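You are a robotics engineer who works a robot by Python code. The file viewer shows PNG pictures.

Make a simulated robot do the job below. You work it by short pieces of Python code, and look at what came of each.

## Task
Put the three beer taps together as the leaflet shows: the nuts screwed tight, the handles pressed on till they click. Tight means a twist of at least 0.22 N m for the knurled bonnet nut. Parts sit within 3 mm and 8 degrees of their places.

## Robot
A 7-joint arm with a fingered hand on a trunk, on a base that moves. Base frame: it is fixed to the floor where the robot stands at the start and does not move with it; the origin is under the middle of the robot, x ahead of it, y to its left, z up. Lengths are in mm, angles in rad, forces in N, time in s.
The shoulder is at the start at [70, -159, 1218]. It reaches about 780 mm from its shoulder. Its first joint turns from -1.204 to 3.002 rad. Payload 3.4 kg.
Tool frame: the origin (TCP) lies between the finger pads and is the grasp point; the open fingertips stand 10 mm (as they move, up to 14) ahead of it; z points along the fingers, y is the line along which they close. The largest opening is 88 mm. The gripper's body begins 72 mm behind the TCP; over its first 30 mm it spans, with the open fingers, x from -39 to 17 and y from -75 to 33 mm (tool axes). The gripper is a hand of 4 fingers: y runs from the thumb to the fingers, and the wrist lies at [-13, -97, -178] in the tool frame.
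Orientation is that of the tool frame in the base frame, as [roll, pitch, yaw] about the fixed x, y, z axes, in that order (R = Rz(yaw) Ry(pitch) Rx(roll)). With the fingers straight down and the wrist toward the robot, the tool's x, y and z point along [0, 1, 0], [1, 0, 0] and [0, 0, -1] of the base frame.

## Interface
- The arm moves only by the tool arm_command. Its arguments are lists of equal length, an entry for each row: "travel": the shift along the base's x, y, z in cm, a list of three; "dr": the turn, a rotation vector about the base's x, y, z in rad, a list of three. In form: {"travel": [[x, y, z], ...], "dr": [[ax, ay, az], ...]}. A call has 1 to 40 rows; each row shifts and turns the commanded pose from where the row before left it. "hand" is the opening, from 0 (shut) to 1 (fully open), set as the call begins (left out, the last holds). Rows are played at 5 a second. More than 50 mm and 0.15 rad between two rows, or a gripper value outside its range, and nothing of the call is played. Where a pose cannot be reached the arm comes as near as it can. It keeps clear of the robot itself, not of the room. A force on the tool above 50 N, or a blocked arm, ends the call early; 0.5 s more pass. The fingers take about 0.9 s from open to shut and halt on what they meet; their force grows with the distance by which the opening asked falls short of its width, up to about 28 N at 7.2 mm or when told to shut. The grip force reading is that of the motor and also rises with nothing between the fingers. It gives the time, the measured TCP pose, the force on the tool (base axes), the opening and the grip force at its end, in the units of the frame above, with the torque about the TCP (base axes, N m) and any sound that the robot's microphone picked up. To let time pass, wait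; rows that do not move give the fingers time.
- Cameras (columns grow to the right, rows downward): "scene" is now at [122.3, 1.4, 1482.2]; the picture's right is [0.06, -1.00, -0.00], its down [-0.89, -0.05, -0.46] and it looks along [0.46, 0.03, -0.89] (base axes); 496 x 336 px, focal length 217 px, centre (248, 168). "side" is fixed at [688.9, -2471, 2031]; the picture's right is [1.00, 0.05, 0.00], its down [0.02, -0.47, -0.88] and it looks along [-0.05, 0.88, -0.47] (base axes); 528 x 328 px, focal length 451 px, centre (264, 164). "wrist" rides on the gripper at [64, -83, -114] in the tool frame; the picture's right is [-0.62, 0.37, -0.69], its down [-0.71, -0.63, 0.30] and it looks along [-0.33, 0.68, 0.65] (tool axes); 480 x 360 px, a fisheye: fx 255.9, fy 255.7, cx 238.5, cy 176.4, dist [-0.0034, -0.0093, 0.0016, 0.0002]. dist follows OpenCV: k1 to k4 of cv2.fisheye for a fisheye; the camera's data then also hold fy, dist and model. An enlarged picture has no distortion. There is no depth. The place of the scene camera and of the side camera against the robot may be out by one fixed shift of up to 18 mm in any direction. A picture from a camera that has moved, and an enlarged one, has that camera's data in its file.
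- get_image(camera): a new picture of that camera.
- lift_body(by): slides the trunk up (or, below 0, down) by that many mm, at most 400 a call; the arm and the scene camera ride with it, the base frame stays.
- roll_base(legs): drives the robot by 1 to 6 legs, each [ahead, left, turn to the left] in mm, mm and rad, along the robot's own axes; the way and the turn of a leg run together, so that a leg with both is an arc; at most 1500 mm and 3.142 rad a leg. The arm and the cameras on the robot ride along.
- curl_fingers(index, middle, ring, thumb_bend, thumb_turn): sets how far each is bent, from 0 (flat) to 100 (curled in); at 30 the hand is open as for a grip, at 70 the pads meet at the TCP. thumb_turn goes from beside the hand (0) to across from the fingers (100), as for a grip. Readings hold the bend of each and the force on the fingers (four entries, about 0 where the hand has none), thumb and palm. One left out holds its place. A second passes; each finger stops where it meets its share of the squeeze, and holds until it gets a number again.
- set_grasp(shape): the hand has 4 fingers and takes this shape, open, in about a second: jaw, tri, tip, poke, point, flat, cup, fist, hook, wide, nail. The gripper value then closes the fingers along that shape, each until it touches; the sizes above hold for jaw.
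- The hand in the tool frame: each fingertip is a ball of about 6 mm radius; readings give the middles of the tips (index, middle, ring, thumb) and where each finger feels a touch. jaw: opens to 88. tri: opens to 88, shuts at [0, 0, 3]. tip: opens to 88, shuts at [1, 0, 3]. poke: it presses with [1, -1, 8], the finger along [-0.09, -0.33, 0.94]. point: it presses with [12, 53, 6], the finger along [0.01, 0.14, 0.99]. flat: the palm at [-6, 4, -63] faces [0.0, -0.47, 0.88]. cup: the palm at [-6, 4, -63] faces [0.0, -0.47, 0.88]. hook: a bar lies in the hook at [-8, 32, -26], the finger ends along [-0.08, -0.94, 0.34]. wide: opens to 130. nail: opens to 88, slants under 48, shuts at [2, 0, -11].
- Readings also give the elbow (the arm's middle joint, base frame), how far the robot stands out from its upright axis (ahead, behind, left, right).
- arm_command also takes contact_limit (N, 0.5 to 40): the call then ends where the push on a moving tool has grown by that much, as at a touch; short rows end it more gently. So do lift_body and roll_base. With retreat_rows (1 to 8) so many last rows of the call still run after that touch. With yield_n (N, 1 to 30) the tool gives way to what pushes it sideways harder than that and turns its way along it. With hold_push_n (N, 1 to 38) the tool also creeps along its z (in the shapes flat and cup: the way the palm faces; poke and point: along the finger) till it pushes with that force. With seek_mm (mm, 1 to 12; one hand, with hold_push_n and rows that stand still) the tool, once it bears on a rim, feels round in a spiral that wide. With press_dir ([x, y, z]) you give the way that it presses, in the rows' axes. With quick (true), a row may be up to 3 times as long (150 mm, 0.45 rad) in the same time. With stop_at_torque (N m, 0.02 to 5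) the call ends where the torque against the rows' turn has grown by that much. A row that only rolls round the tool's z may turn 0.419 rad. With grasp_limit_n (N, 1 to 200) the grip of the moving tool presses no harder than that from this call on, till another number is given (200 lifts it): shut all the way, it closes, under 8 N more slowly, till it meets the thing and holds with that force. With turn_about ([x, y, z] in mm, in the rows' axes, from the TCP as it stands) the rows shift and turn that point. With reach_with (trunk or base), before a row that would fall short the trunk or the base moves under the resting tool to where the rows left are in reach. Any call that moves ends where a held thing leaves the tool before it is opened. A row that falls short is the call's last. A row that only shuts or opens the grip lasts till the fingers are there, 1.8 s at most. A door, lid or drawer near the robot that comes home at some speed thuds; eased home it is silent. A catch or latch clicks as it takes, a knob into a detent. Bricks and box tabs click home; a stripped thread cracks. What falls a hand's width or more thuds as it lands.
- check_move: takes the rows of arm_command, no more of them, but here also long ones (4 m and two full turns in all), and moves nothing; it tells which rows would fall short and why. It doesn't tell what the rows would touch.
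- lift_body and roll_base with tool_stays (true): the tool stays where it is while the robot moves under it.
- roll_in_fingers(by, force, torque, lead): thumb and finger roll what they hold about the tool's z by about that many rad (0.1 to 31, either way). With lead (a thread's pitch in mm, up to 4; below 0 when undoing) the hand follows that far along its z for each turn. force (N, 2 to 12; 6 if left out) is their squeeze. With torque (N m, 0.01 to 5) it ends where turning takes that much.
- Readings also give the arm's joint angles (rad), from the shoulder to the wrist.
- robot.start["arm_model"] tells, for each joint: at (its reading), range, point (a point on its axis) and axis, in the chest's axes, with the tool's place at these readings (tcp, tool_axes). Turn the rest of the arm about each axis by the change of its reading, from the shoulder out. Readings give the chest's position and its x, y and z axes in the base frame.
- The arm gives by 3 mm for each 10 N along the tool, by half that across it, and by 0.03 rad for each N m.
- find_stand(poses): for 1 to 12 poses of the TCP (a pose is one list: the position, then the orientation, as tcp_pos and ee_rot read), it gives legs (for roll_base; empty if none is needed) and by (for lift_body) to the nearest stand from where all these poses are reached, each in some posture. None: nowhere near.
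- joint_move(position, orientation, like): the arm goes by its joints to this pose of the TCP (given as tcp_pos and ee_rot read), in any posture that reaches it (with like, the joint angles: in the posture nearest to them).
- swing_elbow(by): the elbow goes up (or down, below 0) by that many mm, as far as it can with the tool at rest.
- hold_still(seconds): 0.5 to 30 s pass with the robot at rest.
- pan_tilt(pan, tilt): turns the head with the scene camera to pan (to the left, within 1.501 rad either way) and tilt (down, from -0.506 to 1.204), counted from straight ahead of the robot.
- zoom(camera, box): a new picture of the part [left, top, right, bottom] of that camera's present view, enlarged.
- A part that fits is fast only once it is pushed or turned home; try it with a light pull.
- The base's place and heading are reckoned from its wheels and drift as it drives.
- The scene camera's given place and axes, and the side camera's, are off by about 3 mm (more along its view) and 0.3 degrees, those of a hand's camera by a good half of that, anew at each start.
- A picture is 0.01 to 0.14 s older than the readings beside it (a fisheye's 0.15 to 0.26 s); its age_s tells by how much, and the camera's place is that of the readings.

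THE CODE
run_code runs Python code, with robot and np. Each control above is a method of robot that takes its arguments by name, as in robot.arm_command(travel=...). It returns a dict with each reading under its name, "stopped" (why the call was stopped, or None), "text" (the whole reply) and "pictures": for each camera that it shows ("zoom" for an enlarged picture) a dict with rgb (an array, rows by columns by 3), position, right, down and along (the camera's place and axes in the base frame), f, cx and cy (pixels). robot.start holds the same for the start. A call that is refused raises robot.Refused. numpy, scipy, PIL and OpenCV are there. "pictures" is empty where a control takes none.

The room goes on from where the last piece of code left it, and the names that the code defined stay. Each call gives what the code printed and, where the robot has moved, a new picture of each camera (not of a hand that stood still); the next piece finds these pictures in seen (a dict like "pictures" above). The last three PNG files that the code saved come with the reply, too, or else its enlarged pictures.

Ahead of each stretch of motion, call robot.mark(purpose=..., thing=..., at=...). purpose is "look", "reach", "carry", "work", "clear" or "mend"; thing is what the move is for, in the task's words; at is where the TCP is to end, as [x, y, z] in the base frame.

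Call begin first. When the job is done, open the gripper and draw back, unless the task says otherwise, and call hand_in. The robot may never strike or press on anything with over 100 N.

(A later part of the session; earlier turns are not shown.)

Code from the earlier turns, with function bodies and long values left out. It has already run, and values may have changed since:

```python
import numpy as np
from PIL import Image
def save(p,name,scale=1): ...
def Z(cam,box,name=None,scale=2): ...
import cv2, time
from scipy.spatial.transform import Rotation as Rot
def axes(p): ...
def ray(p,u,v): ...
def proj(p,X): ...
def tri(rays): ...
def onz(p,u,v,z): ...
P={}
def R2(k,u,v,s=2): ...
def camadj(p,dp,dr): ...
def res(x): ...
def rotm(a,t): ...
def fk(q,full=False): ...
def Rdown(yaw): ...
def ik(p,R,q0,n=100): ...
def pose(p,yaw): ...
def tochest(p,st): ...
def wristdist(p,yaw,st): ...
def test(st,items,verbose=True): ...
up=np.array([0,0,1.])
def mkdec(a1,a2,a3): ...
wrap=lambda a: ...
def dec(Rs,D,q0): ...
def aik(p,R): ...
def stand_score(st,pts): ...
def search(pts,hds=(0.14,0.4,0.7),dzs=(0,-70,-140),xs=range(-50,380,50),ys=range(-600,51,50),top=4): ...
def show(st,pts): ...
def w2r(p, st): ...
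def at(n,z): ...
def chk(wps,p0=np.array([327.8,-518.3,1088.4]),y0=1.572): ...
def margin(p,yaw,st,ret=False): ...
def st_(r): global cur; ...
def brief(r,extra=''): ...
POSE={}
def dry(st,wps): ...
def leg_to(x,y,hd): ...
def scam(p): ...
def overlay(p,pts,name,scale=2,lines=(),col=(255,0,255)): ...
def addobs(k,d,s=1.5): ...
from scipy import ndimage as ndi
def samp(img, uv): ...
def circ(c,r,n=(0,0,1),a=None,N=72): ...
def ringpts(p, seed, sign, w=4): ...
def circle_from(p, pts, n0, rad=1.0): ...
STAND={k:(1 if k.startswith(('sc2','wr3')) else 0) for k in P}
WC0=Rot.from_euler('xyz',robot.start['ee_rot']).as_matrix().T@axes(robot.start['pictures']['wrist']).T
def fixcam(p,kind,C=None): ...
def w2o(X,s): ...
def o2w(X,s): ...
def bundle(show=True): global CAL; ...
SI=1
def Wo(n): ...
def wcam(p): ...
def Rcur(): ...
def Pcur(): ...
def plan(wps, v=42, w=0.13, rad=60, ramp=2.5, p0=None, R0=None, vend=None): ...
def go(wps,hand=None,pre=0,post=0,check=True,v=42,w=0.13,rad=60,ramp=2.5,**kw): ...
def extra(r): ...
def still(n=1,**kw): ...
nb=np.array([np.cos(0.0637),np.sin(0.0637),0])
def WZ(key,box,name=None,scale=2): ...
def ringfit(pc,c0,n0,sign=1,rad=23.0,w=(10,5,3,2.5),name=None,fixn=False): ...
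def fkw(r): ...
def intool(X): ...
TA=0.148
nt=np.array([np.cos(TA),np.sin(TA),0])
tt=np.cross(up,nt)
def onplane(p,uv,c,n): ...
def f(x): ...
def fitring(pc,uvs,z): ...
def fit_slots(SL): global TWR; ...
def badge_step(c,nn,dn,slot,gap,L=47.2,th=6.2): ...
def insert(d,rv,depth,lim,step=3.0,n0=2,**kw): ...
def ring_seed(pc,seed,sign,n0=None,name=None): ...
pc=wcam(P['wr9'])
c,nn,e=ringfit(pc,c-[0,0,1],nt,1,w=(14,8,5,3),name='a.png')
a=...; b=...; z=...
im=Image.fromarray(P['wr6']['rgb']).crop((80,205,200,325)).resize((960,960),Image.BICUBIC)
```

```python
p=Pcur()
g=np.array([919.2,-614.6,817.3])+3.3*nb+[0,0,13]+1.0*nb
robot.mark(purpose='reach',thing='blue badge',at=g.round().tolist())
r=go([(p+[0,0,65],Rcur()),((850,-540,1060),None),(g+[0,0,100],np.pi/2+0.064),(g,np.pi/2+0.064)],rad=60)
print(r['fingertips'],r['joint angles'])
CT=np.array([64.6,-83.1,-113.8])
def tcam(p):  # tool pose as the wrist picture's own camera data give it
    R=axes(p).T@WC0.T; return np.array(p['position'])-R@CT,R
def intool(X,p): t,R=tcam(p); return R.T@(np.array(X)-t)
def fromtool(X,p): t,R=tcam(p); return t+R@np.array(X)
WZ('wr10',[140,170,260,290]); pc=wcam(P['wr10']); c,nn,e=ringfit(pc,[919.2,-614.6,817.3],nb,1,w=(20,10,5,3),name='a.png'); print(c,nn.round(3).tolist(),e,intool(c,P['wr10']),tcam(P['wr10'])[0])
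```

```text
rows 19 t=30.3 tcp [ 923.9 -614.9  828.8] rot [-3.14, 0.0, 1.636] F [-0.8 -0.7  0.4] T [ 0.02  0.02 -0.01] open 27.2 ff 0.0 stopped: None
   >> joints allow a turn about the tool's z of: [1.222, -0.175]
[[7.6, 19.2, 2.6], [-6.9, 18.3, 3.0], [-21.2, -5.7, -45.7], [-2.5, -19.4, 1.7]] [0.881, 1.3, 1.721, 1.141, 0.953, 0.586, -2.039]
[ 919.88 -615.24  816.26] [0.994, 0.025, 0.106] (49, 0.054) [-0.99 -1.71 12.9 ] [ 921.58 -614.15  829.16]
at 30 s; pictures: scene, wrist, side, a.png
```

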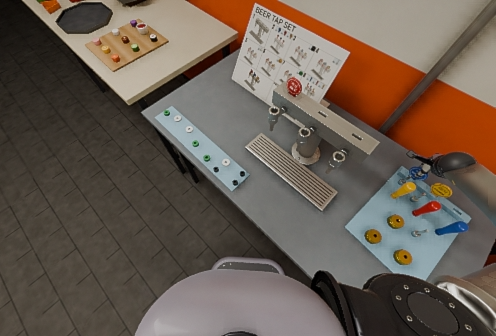

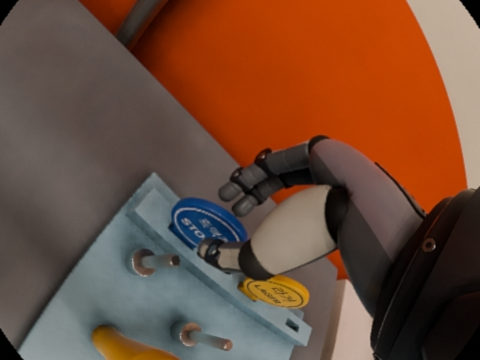

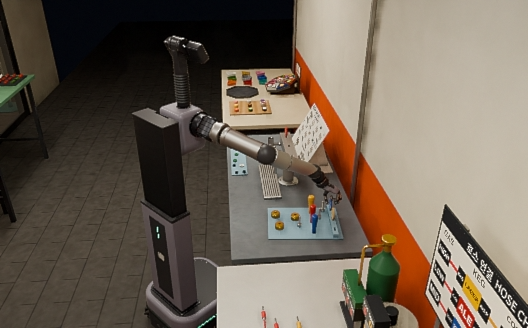

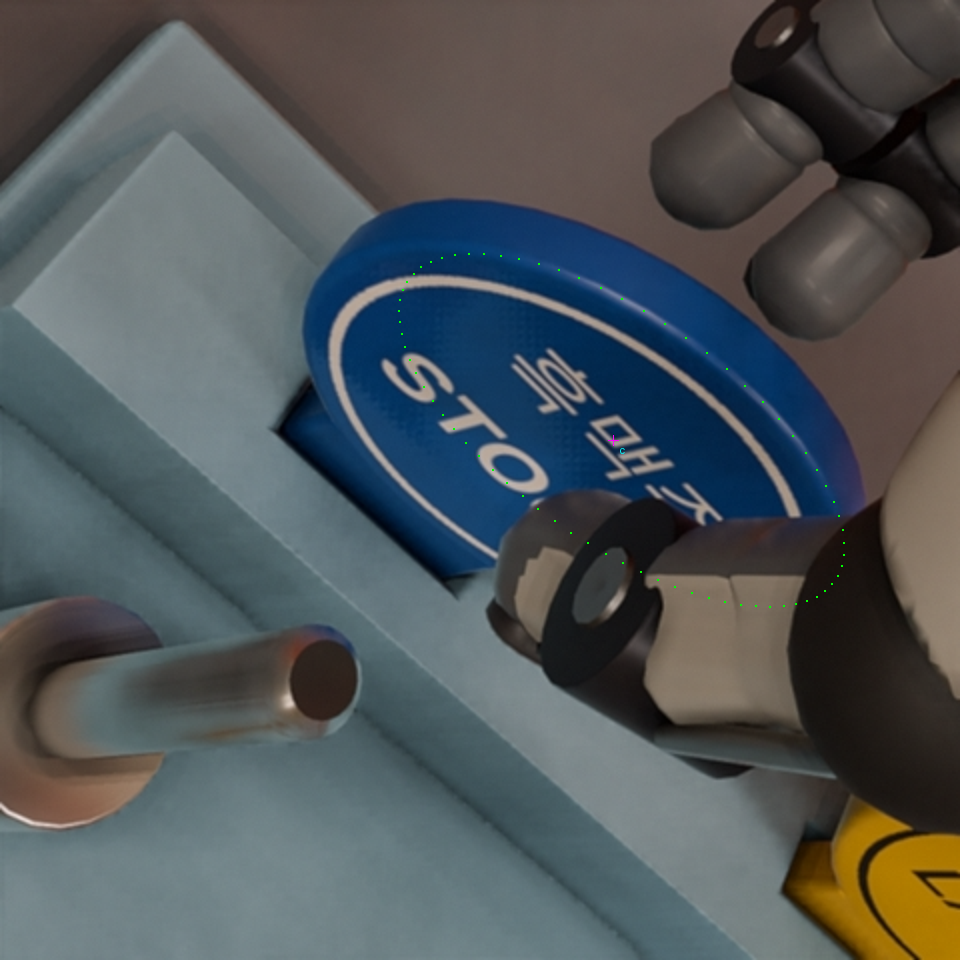

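```python
def ring_auto(pc,c0,n0,sign,name=None,tilt=0.0):
    g=pc['rgb'][...,1].astype(float)*sign
    rd=ndi.gaussian_filter(g,1.5)-ndi.gaussian_filter(g,5); rd=np.clip(rd,0,np.percentile(rd,99)); rd=ndi.gaussian_filter(rd,1.5)
    d=np.array(c0)-pc['position']; d/=np.linalg.norm(d); A=axes(pc); e1=A[0]-d*(A[0]@d); e1/=np.linalg.norm(e1); e2=np.cross(d,e1)
    best=(-1,); t0=np.cross(up,n0); H,Wd=rd.shape
    ts=[0] if not tilt else [-tilt,-tilt/2,0,tilt/2,tilt]
    sx=np.arange(-45,46,1.5); U,V=np.meshgrid(sx,sx)
    for a in ts:
      for b in ts:
        n=Rot.from_rotvec(up*a+t0*b).apply(n0)
        for dd in (-8,-4,0,4,8):
            cc=c0+d*dd; q=proj(pc,circ(cc,23,n,N=60))
            sc=rd[np.clip((V[...,None]+q[:,1]).astype(int),0,H-1),np.clip((U[...,None]+q[:,0]).astype(int),0,Wd-1)].sum(-1)
            i=np.unravel_index(sc.argmax(),sc.shape)
            if sc[i]>best[0]: best=(sc[i],cc,n,U[i],V[i])
    _,cc,n,du,dv=best; o,dr_=ray(pc,*(proj(pc,cc)+[du,dv])); cc=o+dr_*np.linalg.norm(cc-o)
    return ringfit(pc,cc,n,sign,w=(6,4,3,2.5),name=name)
c,nn,e=ring_auto(pc,np.array([919.2,-614.6,817.3]),nb,1,'a.png'); print(c,nn.round(3).tolist(),e,intool(c,P['wr10']))
for k in ('wr4','wr5','wr6','wr7','wr8','wr9','wr10'): print(k,tcam(P[k])[0]-POSE[k][0],(Rot.from_matrix(tcam(P[k])[1])*Rot.from_euler('xyz',POSE[k][1]).inv()).as_rotvec()*1e3)
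print(intool([929.86,-774.33,817.24],P['wr5']))
```

```text
[ 916.89 -614.07  812.19] [0.998, 0.063, 0.001] (79, 0.009) [ 0.36 -4.61 16.99]
wr4 [ 0.73  0.37 -0.08] [-2.59  0.12  0.95]
wr5 [-0.17  0.03 -0.18] [-0.51 -0.24  0.13]
wr6 [-0.73 -0.15  0.48] [-0.61 -1.13 -1.56]
wr7 [-2.86 -2.76  0.77] [-0.38 -0.4  -2.29]
wr8 [ 0.76  0.16 -1.1 ] [-0.43 -2.4  -2.86]
wr9 [-0.12  1.48  0.97] [-2.45 -0.01 -2.01]
wr10 [-2.32  0.75  0.36] [ 0.28  2.24 -3.68]
[ 0.   -2.83 12.49]
at 30 s; pictures: a.png
```

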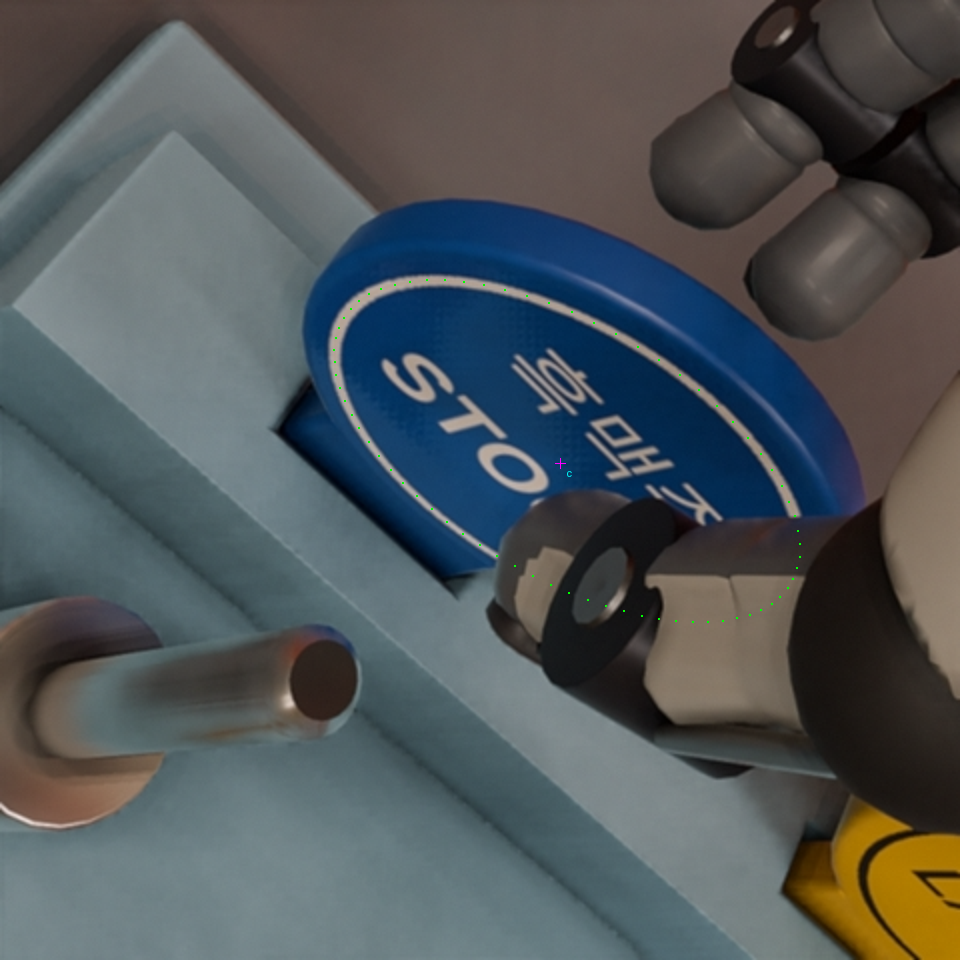

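```python
time.sleep(0.5)
WZ('wr11',[140,170,260,290]); pc=wcam(P['wr11']); c,nn,e=ring_auto(pc,np.array([919.2,-614.6,817.3]),nb,1); print(c,nn.round(3).tolist(),e,intool(c,P['wr11']),tcam(P['wr11'])[0])
print(cur['text'])
P['sc11']=Z('scene',[385,140,467,200]); STAND['sc11']=SI
tips={str(i):Pcur()+Rcur().apply(t) for i,t in enumerate(cur['fingertips'])}
overlay(fixcam(P['sc11'],'sc'),dict(tips,bB=Wo('bB'),levC=Wo('levC')),'a.png')
overlay(pc,{str(i):fromtool(t,P['wr11']) for i,t in enumerate(cur['fingertips'])},'b.png')
```

```text
[ 916.88 -614.07  812.2 ] [0.998, 0.063, 0.001] (79, 0.009) [ 0.36 -4.62 16.97] [ 921.58 -614.15  829.16]
time_s: 30.3
tcp_pos: [923.9, -614.9, 828.8]
ee_rot: [-3.14, 0.0, 1.636]
contact_force: [-0.8, -0.7, 0.4]
wrist_torque: [0.02, 0.02, -0.01]
opening: 27.2
finger_force: 0.0
shape: tri
bend: [58.0, 59.0, 95.0, 57.0, 100.0]
finger forces: [0.0, 0.0, 0.0, 0.0, 0.1, 0.1]
fingertips: [[7.6, 19.2, 2.6], [-6.9, 18.3, 3.0], [-21.2, -5.7, -45.7], [-2.5, -19.4, 1.7]]
joint angles: [0.881, 1.3, 1.721, 1.141, 0.953, 0.586, -2.039]
elbow: [614.5, -769.1, 1159.9]
joints allow a turn about the tool's z of: [1.222, -0.175]
trunk travel left (down, up): [-842.0, -2.0]
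robot x, y, heading: [193.5, -614.9, 0.87]
stands out: [509.0, 229.0, 255.0, 606.0]
chest position: [196.7, -612.7, 1219.6]
chest axes: [[0.6463, 0.7631, -0.0003], [-0.7631, 0.6463, 0.002], [0.0018, -0.0011, 1.0]]
head pan, tilt: [0.056, 1.091]
at 30 s; pictures: a.png, b.png
```

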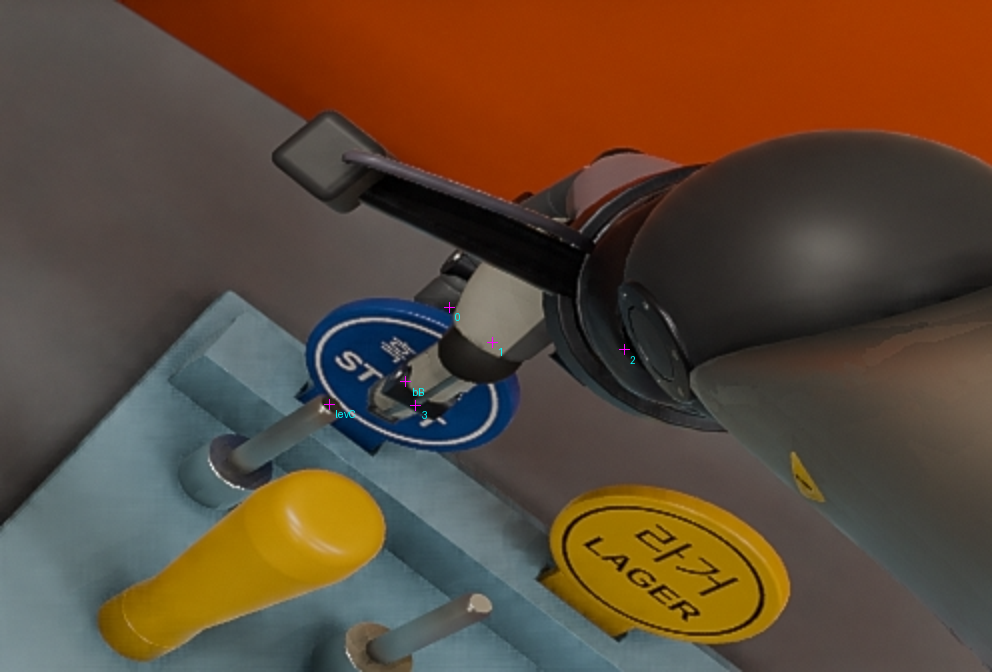

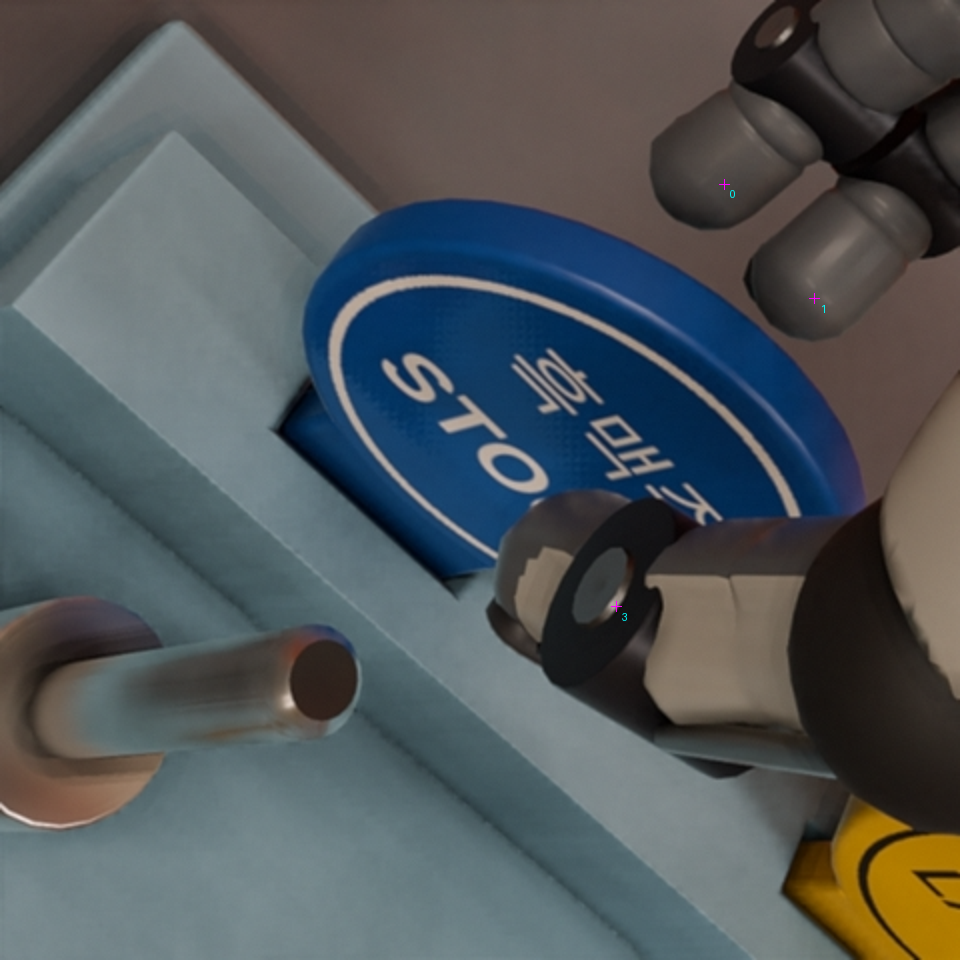

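```python
r=still(4,hand=0,grasp_limit_n=9); print(r['finger forces'])
WZ('wr12',[140,170,260,290]); pc=wcam(P['wr12']); c,nn,e=ring_auto(pc,np.array([918,-614.6,814]),nb,1,'a.png'); print(c,nn.round(3).tolist(),e,intool(c,P['wr12']),tcam(P['wr12'])[0])
```

```text
t=33.2 tcp [ 924.3 -614.4  829.1] rot [-3.138, 0.0, 1.633] F [-1.   0.4  2.3] T [ 0.02  0.   -0.06] open 0.0 ff 8.9 stopped: None
   >> mean force: [-0.04, 0.22, 0.42]
   >> touch: [[6.3, 0.3, 3.6], [-7.8, -0.2, 2.1], -, [0.0, -5.4, 2.9]]
   >> joints allow a turn about the tool's z of: [1.222, -0.175]
[7.5, 1.9, 0.0, 0.0, 9.9, 0.0]
[ 918.94 -613.95  817.75] [0.995, 0.096, -0.003] (82, 0.013) [ 0.01 -3.99 11.81] [ 922.95 -613.72  829.55]
at 33 s; pictures: scene, wrist, side, a.png
```

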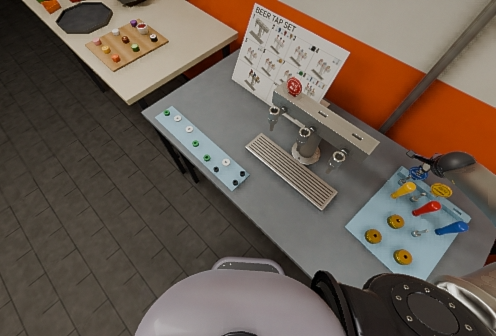

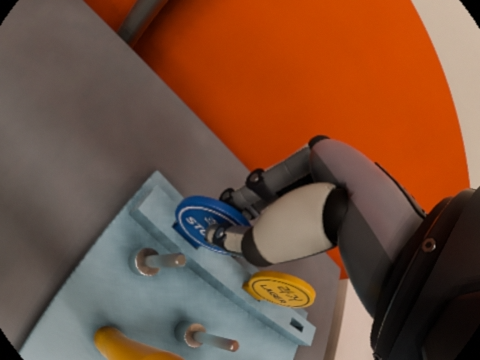

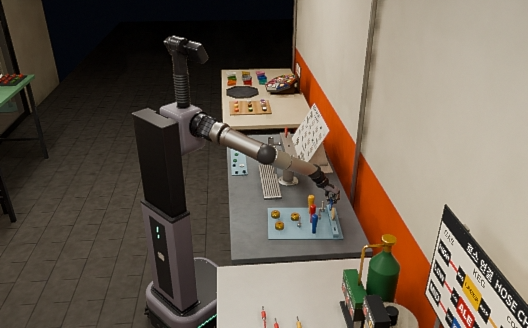

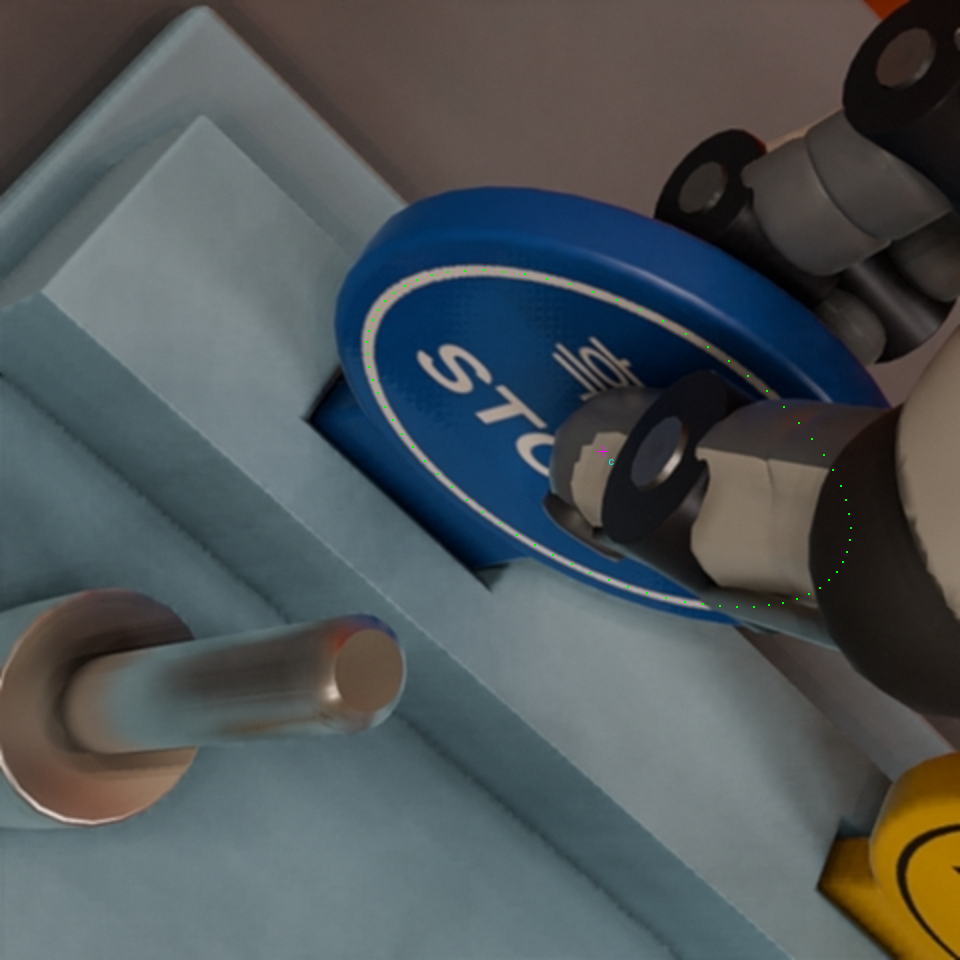

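```python
h=np.array([710.5,-309.5,979.5])+1.5*nt+[0,0,68]
robot.mark(purpose='carry',thing='blue badge',at=(h-[0,0,25]).round().tolist())
p=Pcur()
r=go([(p+[0,0,40],Rcur()),(p+[0,0,120],Rcur()),((850,-500,1085),None),(h+[0,-20,25],np.pi/2+TA),(h,np.pi/2+TA)],rad=70,post=2)
def badge_view(key,sign):
    WZ(key,[135,170,255,290]); pc=wcam(P[key]); t,R=tcam(P[key])
    c,nn,e=ring_auto(pc,fromtool([0,-4,12],P[key]),R[:,1],sign,'a.png',tilt=0.1); print(c,nn.round(3).tolist(),e,intool(c,P[key]),(R.T@nn).round(3).tolist(),t)
    return pc,c,nn
pc,c,nn=badge_view('wr13',1)
WZ('wr13s',[220,275,320,358],'b.png'); WZ('wr13t',[60,270,160,358],'c.png');
```

```text
rows 18 t=37.1 tcp [ 711.8 -309.  1047.1] rot [3.139, 0.0, 1.717] F [ 0.7 -0.2 -0.5] T [ 0.02  0.01 -0.03] open 1.2 ff 9.3 stopped: None
   >> mean force: [0.16, 0.3, -0.55]
   >> touch: [[5.7, -0.7, 4.0], [-6.4, 0.6, 1.7], -, [0.8, -4.5, 3.2]]
   >> joints allow a turn about the tool's z of: [1.745, -1.047]
[ 706.41 -309.61 1035.97] [0.973, 0.224, -0.06] (82, 0.011) [-0.11 -4.29 11.08] [0.079, 0.995, 0.063] [ 710.59 -308.89 1047.06]
at 37 s; pictures: scene, wrist, side, a.png, b.png, c.png
```

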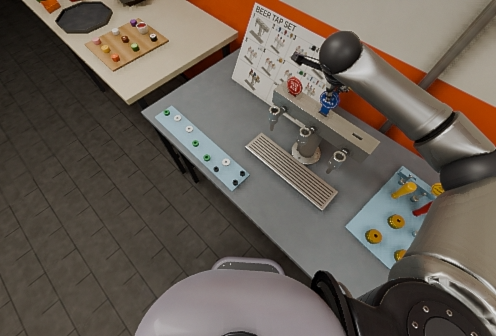

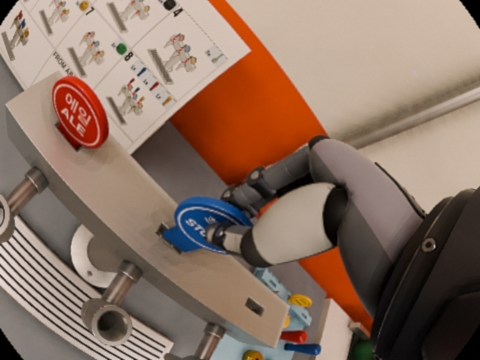

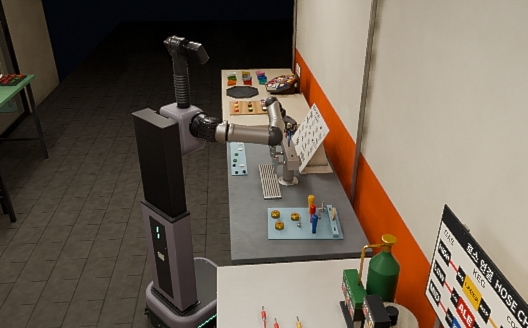

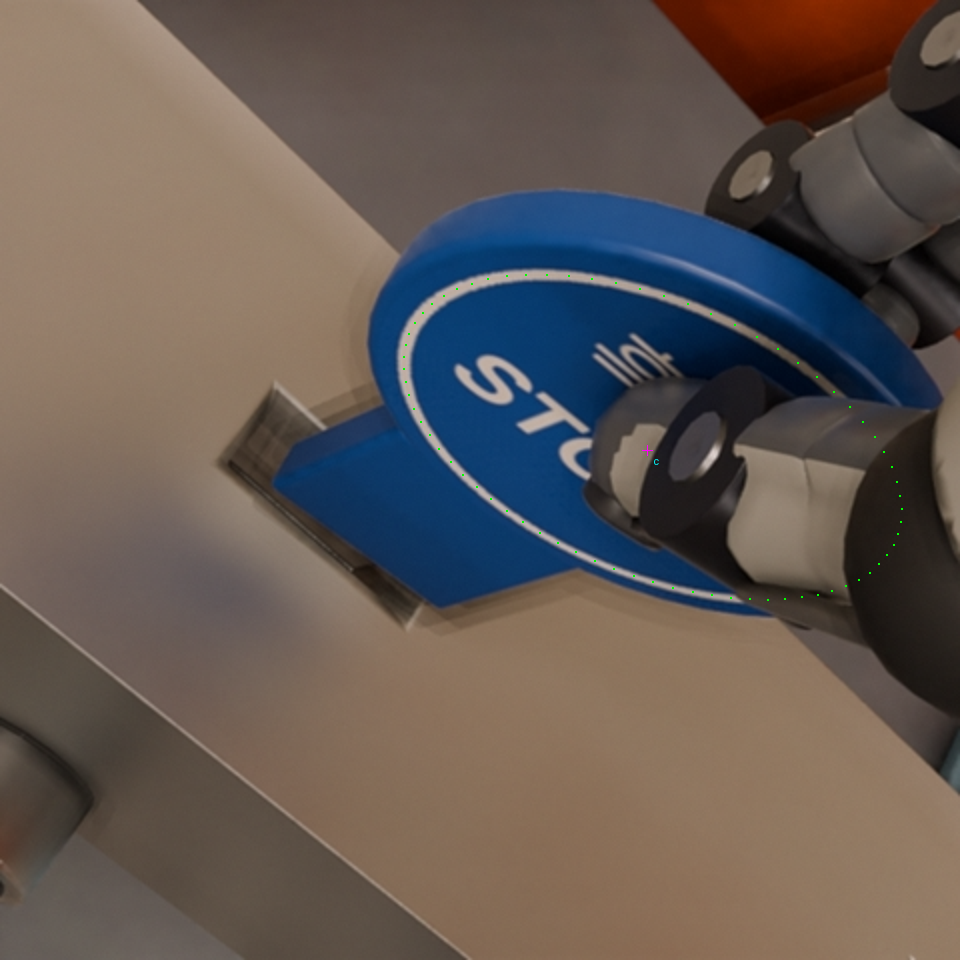

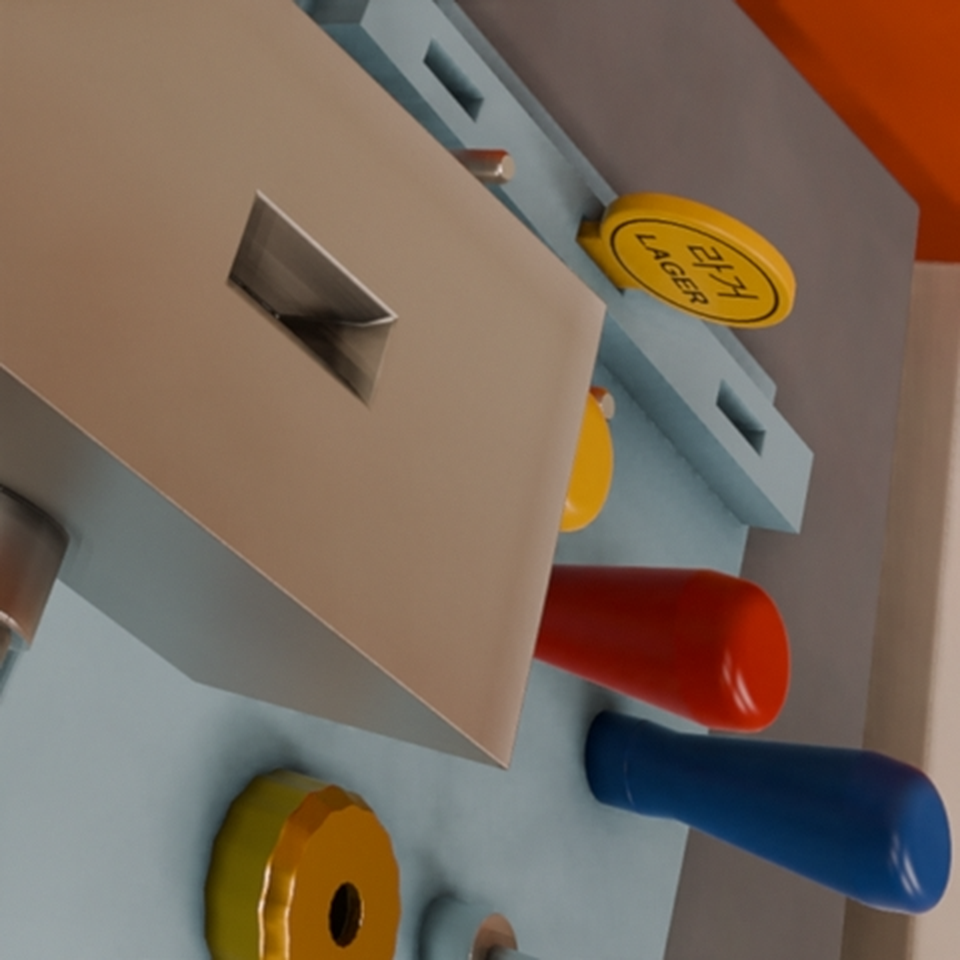

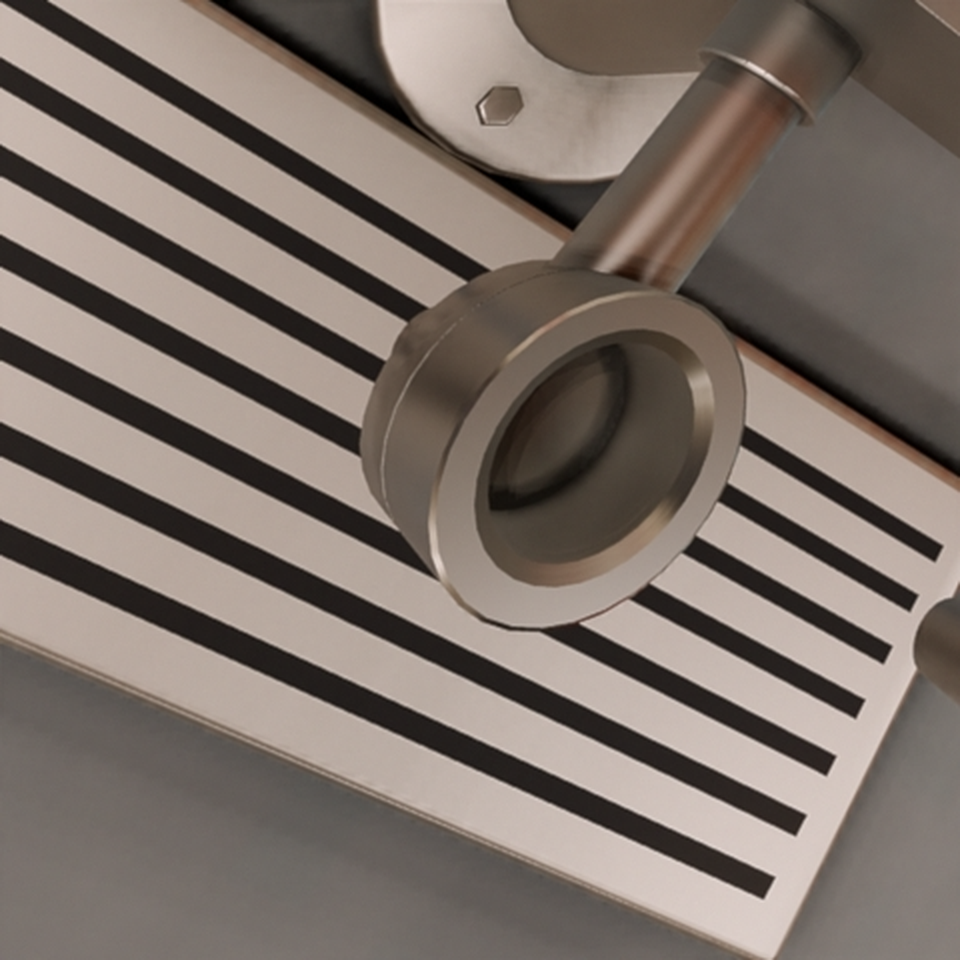

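```python
S_=fit_slots([('wr13',0,-1,1,(217,461)),('wr13',0,1,1,(276,379)),('wr13',0,-1,-1,(408,632)),
('wr13s',-1,-1,1,(226,281)),('wr13s',-1,1,1,(258,189)),('wr13s',-1,1,-1,(399,318)),('wr13s',-1,-1,-1,(369,410))])
A=onplane(pc,(273,484),c,nn);B=onplane(pc,(440,608),c,nn); print('tab',A,B,np.linalg.norm(A-B),(A+B)/2-c)
tg,Rg,rv=badge_step(c,nn,(A+B)/2-c,S_['M'],2); print(S_['M'],tg-Pcur(),rv)
a,e=fitring(wcam(P['wr13t']),[(474,500),(487,440),(530,380),(590,338),(645,329),(697,355),(714,410),(700,480),(660,535),(600,577),(545,586),(495,560)],S_['M'][2]-5.7); print(a,e,TWR.T@(np.r_[a[:2],0]-S_['M']))
```

```text
tower [ 710.72 -309.77  978.46] [ -0.23  -1.01 148.75] rms 0.78
tab [ 701.24 -299.71  988.75] [ 706.42 -322.23  988.96] 23.10291599337308 [ -2.58  -1.36 -47.11]
[ 710.72 -309.77  978.46] [ 0.58 -1.31 -8.02] [ 0.03 -0.06 -0.08]
[ 626.38 -322.75   12.21] 0.15377368159266575 [ -86.3    -0.03 -978.37]
at 37 s; pictures: none, as the robot has not moved
```

```python
r=insert(tg-Pcur(),rv,24,5,n0=3)
WZ('wr14',[135,170,255,290]); pc=wcam(P['wr14']); c,nn,e=ring_auto(pc,fromtool([0,-4,12],P['wr14']),nt,1,'a.png'); print(c,nn.round(3).tolist(),e,c[2]-S_['M'][2])
```

```text
t=40.0 tcp [ 713.  -310.2 1022.3] rot [3.076, -0.021, 1.64] F [0.  0.2 0.9] T [ 0.03  0.04 -0.03] open 0.9 ff 9.0 stopped: stopped in row 11: the force on the tool changed by as much as was asked; the commanded pose now lies on the row's line, as far along as the tool got
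   >> touch: [[5.8, -0.3, 3.2], [-8.1, 1.1, 2.4], -, [0.3, -5.1, 3.3]]
   >> joints allow a turn about the tool's z of: [1.92, -1.222]
   >> stopped in row 11: the force on the tool changed by as much as was asked; the commanded pose now lies on the row's line, as far along as the tool got
sank past the lead-in 16.8
[ 708.33 -309.14 1010.95] [0.986, 0.167, -0.01] (82, 0.01) 32.49846532658023
at 40 s; pictures: scene, wrist, side, a.png
```

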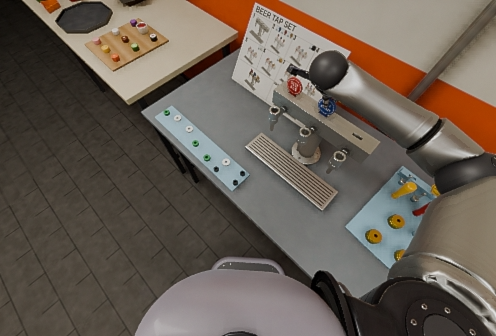

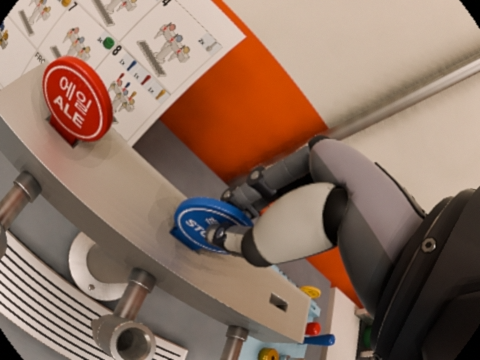

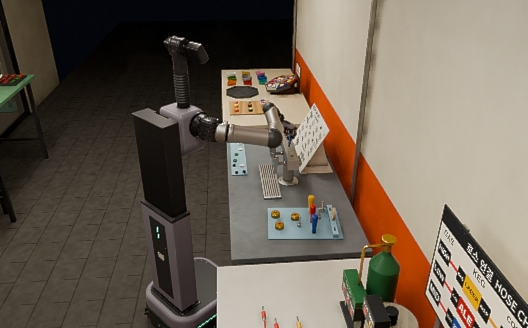

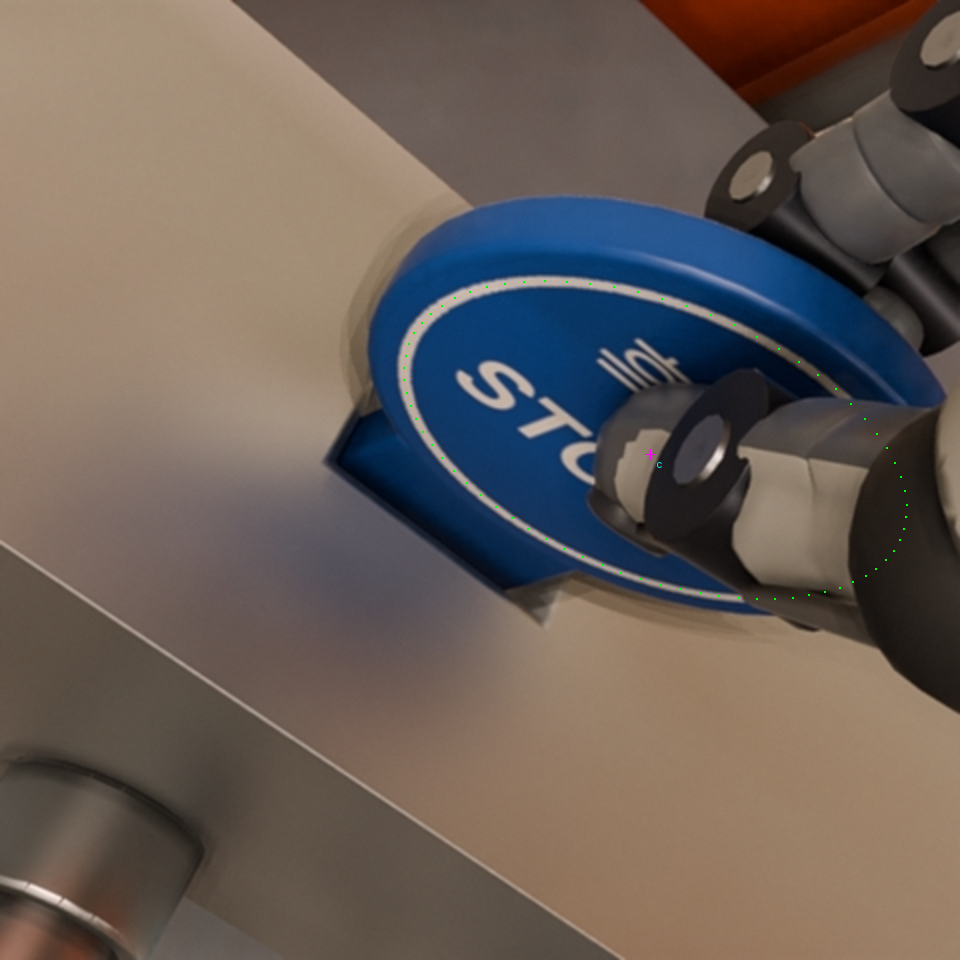

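```python
robot.mark(purpose='clear',thing='blue badge',at=Pcur().round().tolist())
r=still(1,hand=0.3)
p=Pcur()
g=np.array([924.0,-694.5,817.3])+4.0*nb+[0,0,13]
robot.mark(purpose='reach',thing='yellow badge',at=g.round().tolist())
r=go([(p+[0,0,65],Rcur()),((860,-590,1050),None),(g+[0,0,100],np.pi/2+0.064),(g,np.pi/2+0.064)],rad=60,post=2)
WZ('wr15',[140,170,260,290]); pc=wcam(P['wr15']); c,nn,e=ring_auto(pc,np.array([924,-694.5,817.3]),nb,-1,'a.png'); print(c,nn.round(3).tolist(),e,intool(c,P['wr15']),tcam(P['wr15'])[0])
```

```text
t=41.9 tcp [ 713.8 -310.1 1022.6] rot [3.074, -0.021, 1.64] F [-0.4 -0.4 -0.4] T [0.04 0.01 0.02] open 26.1 ff 0.1 stopped: None
   >> mean force: [-0.15, 0.01, 0.54]
   >> joints allow a turn about the tool's z of: [1.92, -1.222]
rows 20 t=46.0 tcp [ 925.1 -694.   830.4] rot [-3.137, -0.001, 1.636] F [0.1 0.3 0.1] T [ 0.   -0.02 -0.02] open 26.0 ff 0.0 stopped: None
   >> mean force: [0.43, -0.16, -0.08]
   >> joints allow a turn about the tool's z of: [1.396, 0.0]
[ 923.43 -694.36  818.85] [0.998, 0.066, 0.001] (79, 0.009) [-0.19 -0.79 13.3 ] [ 924.28 -694.13  832.15]
at 46 s; pictures: scene, wrist, side, a.png
```

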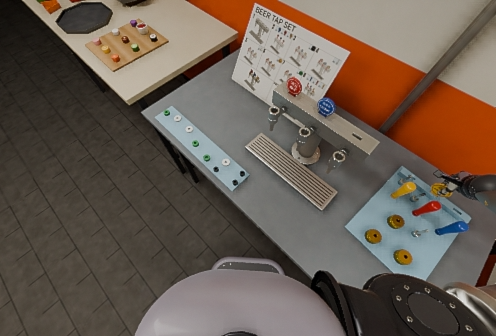

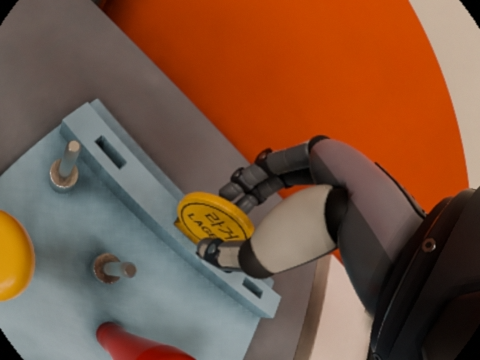

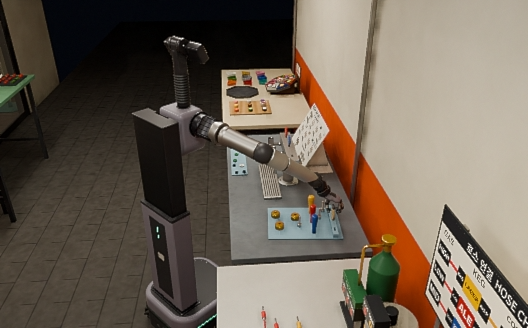

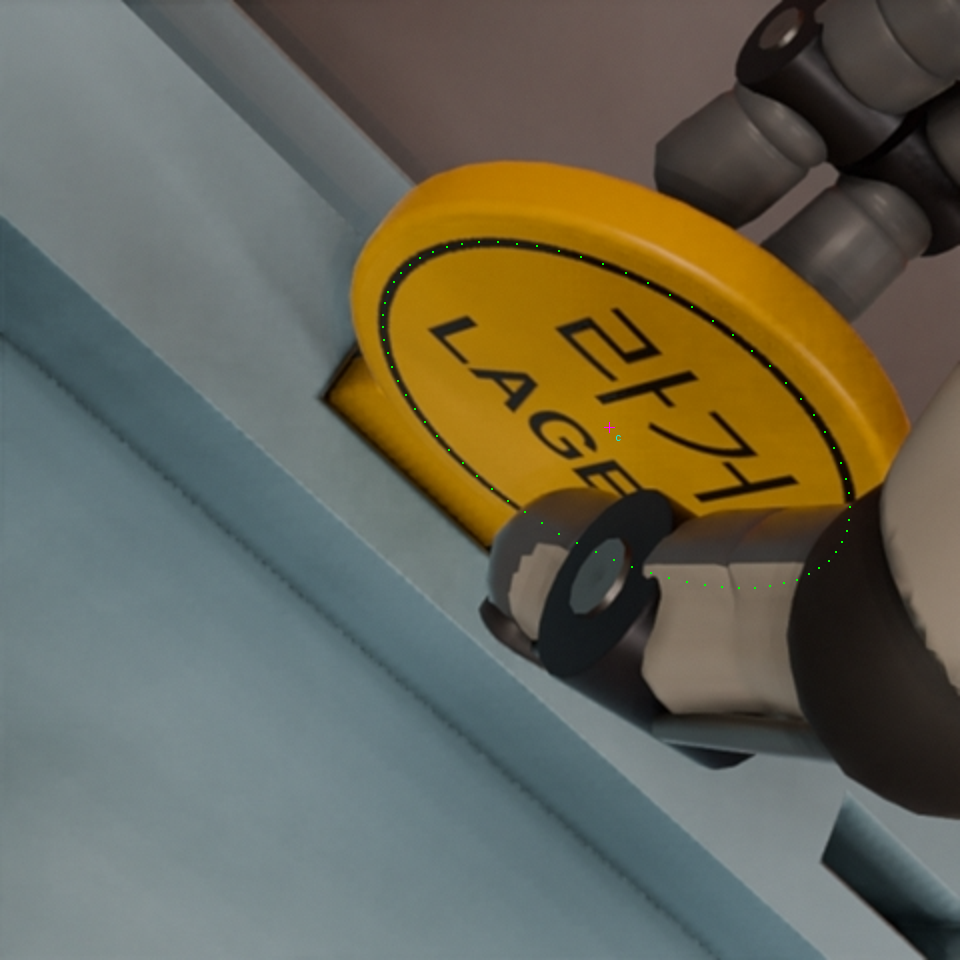

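```python
d=nb*3.1
r=st_(robot.arm_command(travel=[(d/10).tolist()]+[[0,0,0]]*3,dr=[[0,0,0]]*4,hand=0,grasp_limit_n=9)); brief(r); print(r['finger forces'])
if r['finger forces'][4]<3: r=still(2); print(r['finger forces'])
def Pbest(r=None):
    r=r or cur
    p=np.array(r['tcp_pos'],float)
    if 'wrist' in r.get('pictures',{}): p=(p+tcam(r['pictures']['wrist'])[0])/2
    return p
Pcur=Pbest
h=S_['R']+1.5*nt+[0,0,68]
robot.mark(purpose='carry',thing='yellow badge',at=(h-[0,0,25]).round().tolist())
p=Pcur()
r=go([(p+[0,0,40],Rcur()),(p+[0,0,120],Rcur()),((850,-580,1080),None),(h+[10,-15,22],np.pi/2+TA),(h,np.pi/2+TA)],rad=70,post=2)
pc,c,nn=badge_view('wr16',-1)
WZ('wr16s',[150,230,270,340],'b.png'); WZ('wr16t',[60,270,160,358],'c.png');
```

```text
t=47.4 tcp [ 929.2 -693.7  829.5] rot [-3.135, -0.001, 1.635] F [-2.4 -0.1  0.7] T [-0.02  0.02  0.  ] open 0.4 ff 8.7 stopped: None
[1.8, 2.3, 0.1, 0.0, 6.1, 0.1]
rows 17 t=51.0 tcp [ 730.3 -423.7 1047.9] rot [-3.141, 0.001, 1.716] F [ 0.  -0.2  0.5] T [ 0.02 -0.02  0.03] open 0.0 ff 8.8 stopped: None
   >> mean force: [-0.42, 0.11, -0.04]
   >> touch: [[7.6, 2.7, 2.0], [-7.7, 3.1, 2.4], -, [0.9, -3.2, 2.8]]
   >> joints allow a turn about the tool's z of: [5.061, -1.047]
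[ 729.04 -424.69 1035.91] [0.989, 0.14, -0.042] (87, 0.008) [-0.35 -1.34 12.73] [-0.004, 0.999, 0.045] [ 730.29 -424.15 1048.65]
at 51 s; pictures: scene, wrist, side, a.png, b.png, c.png
```

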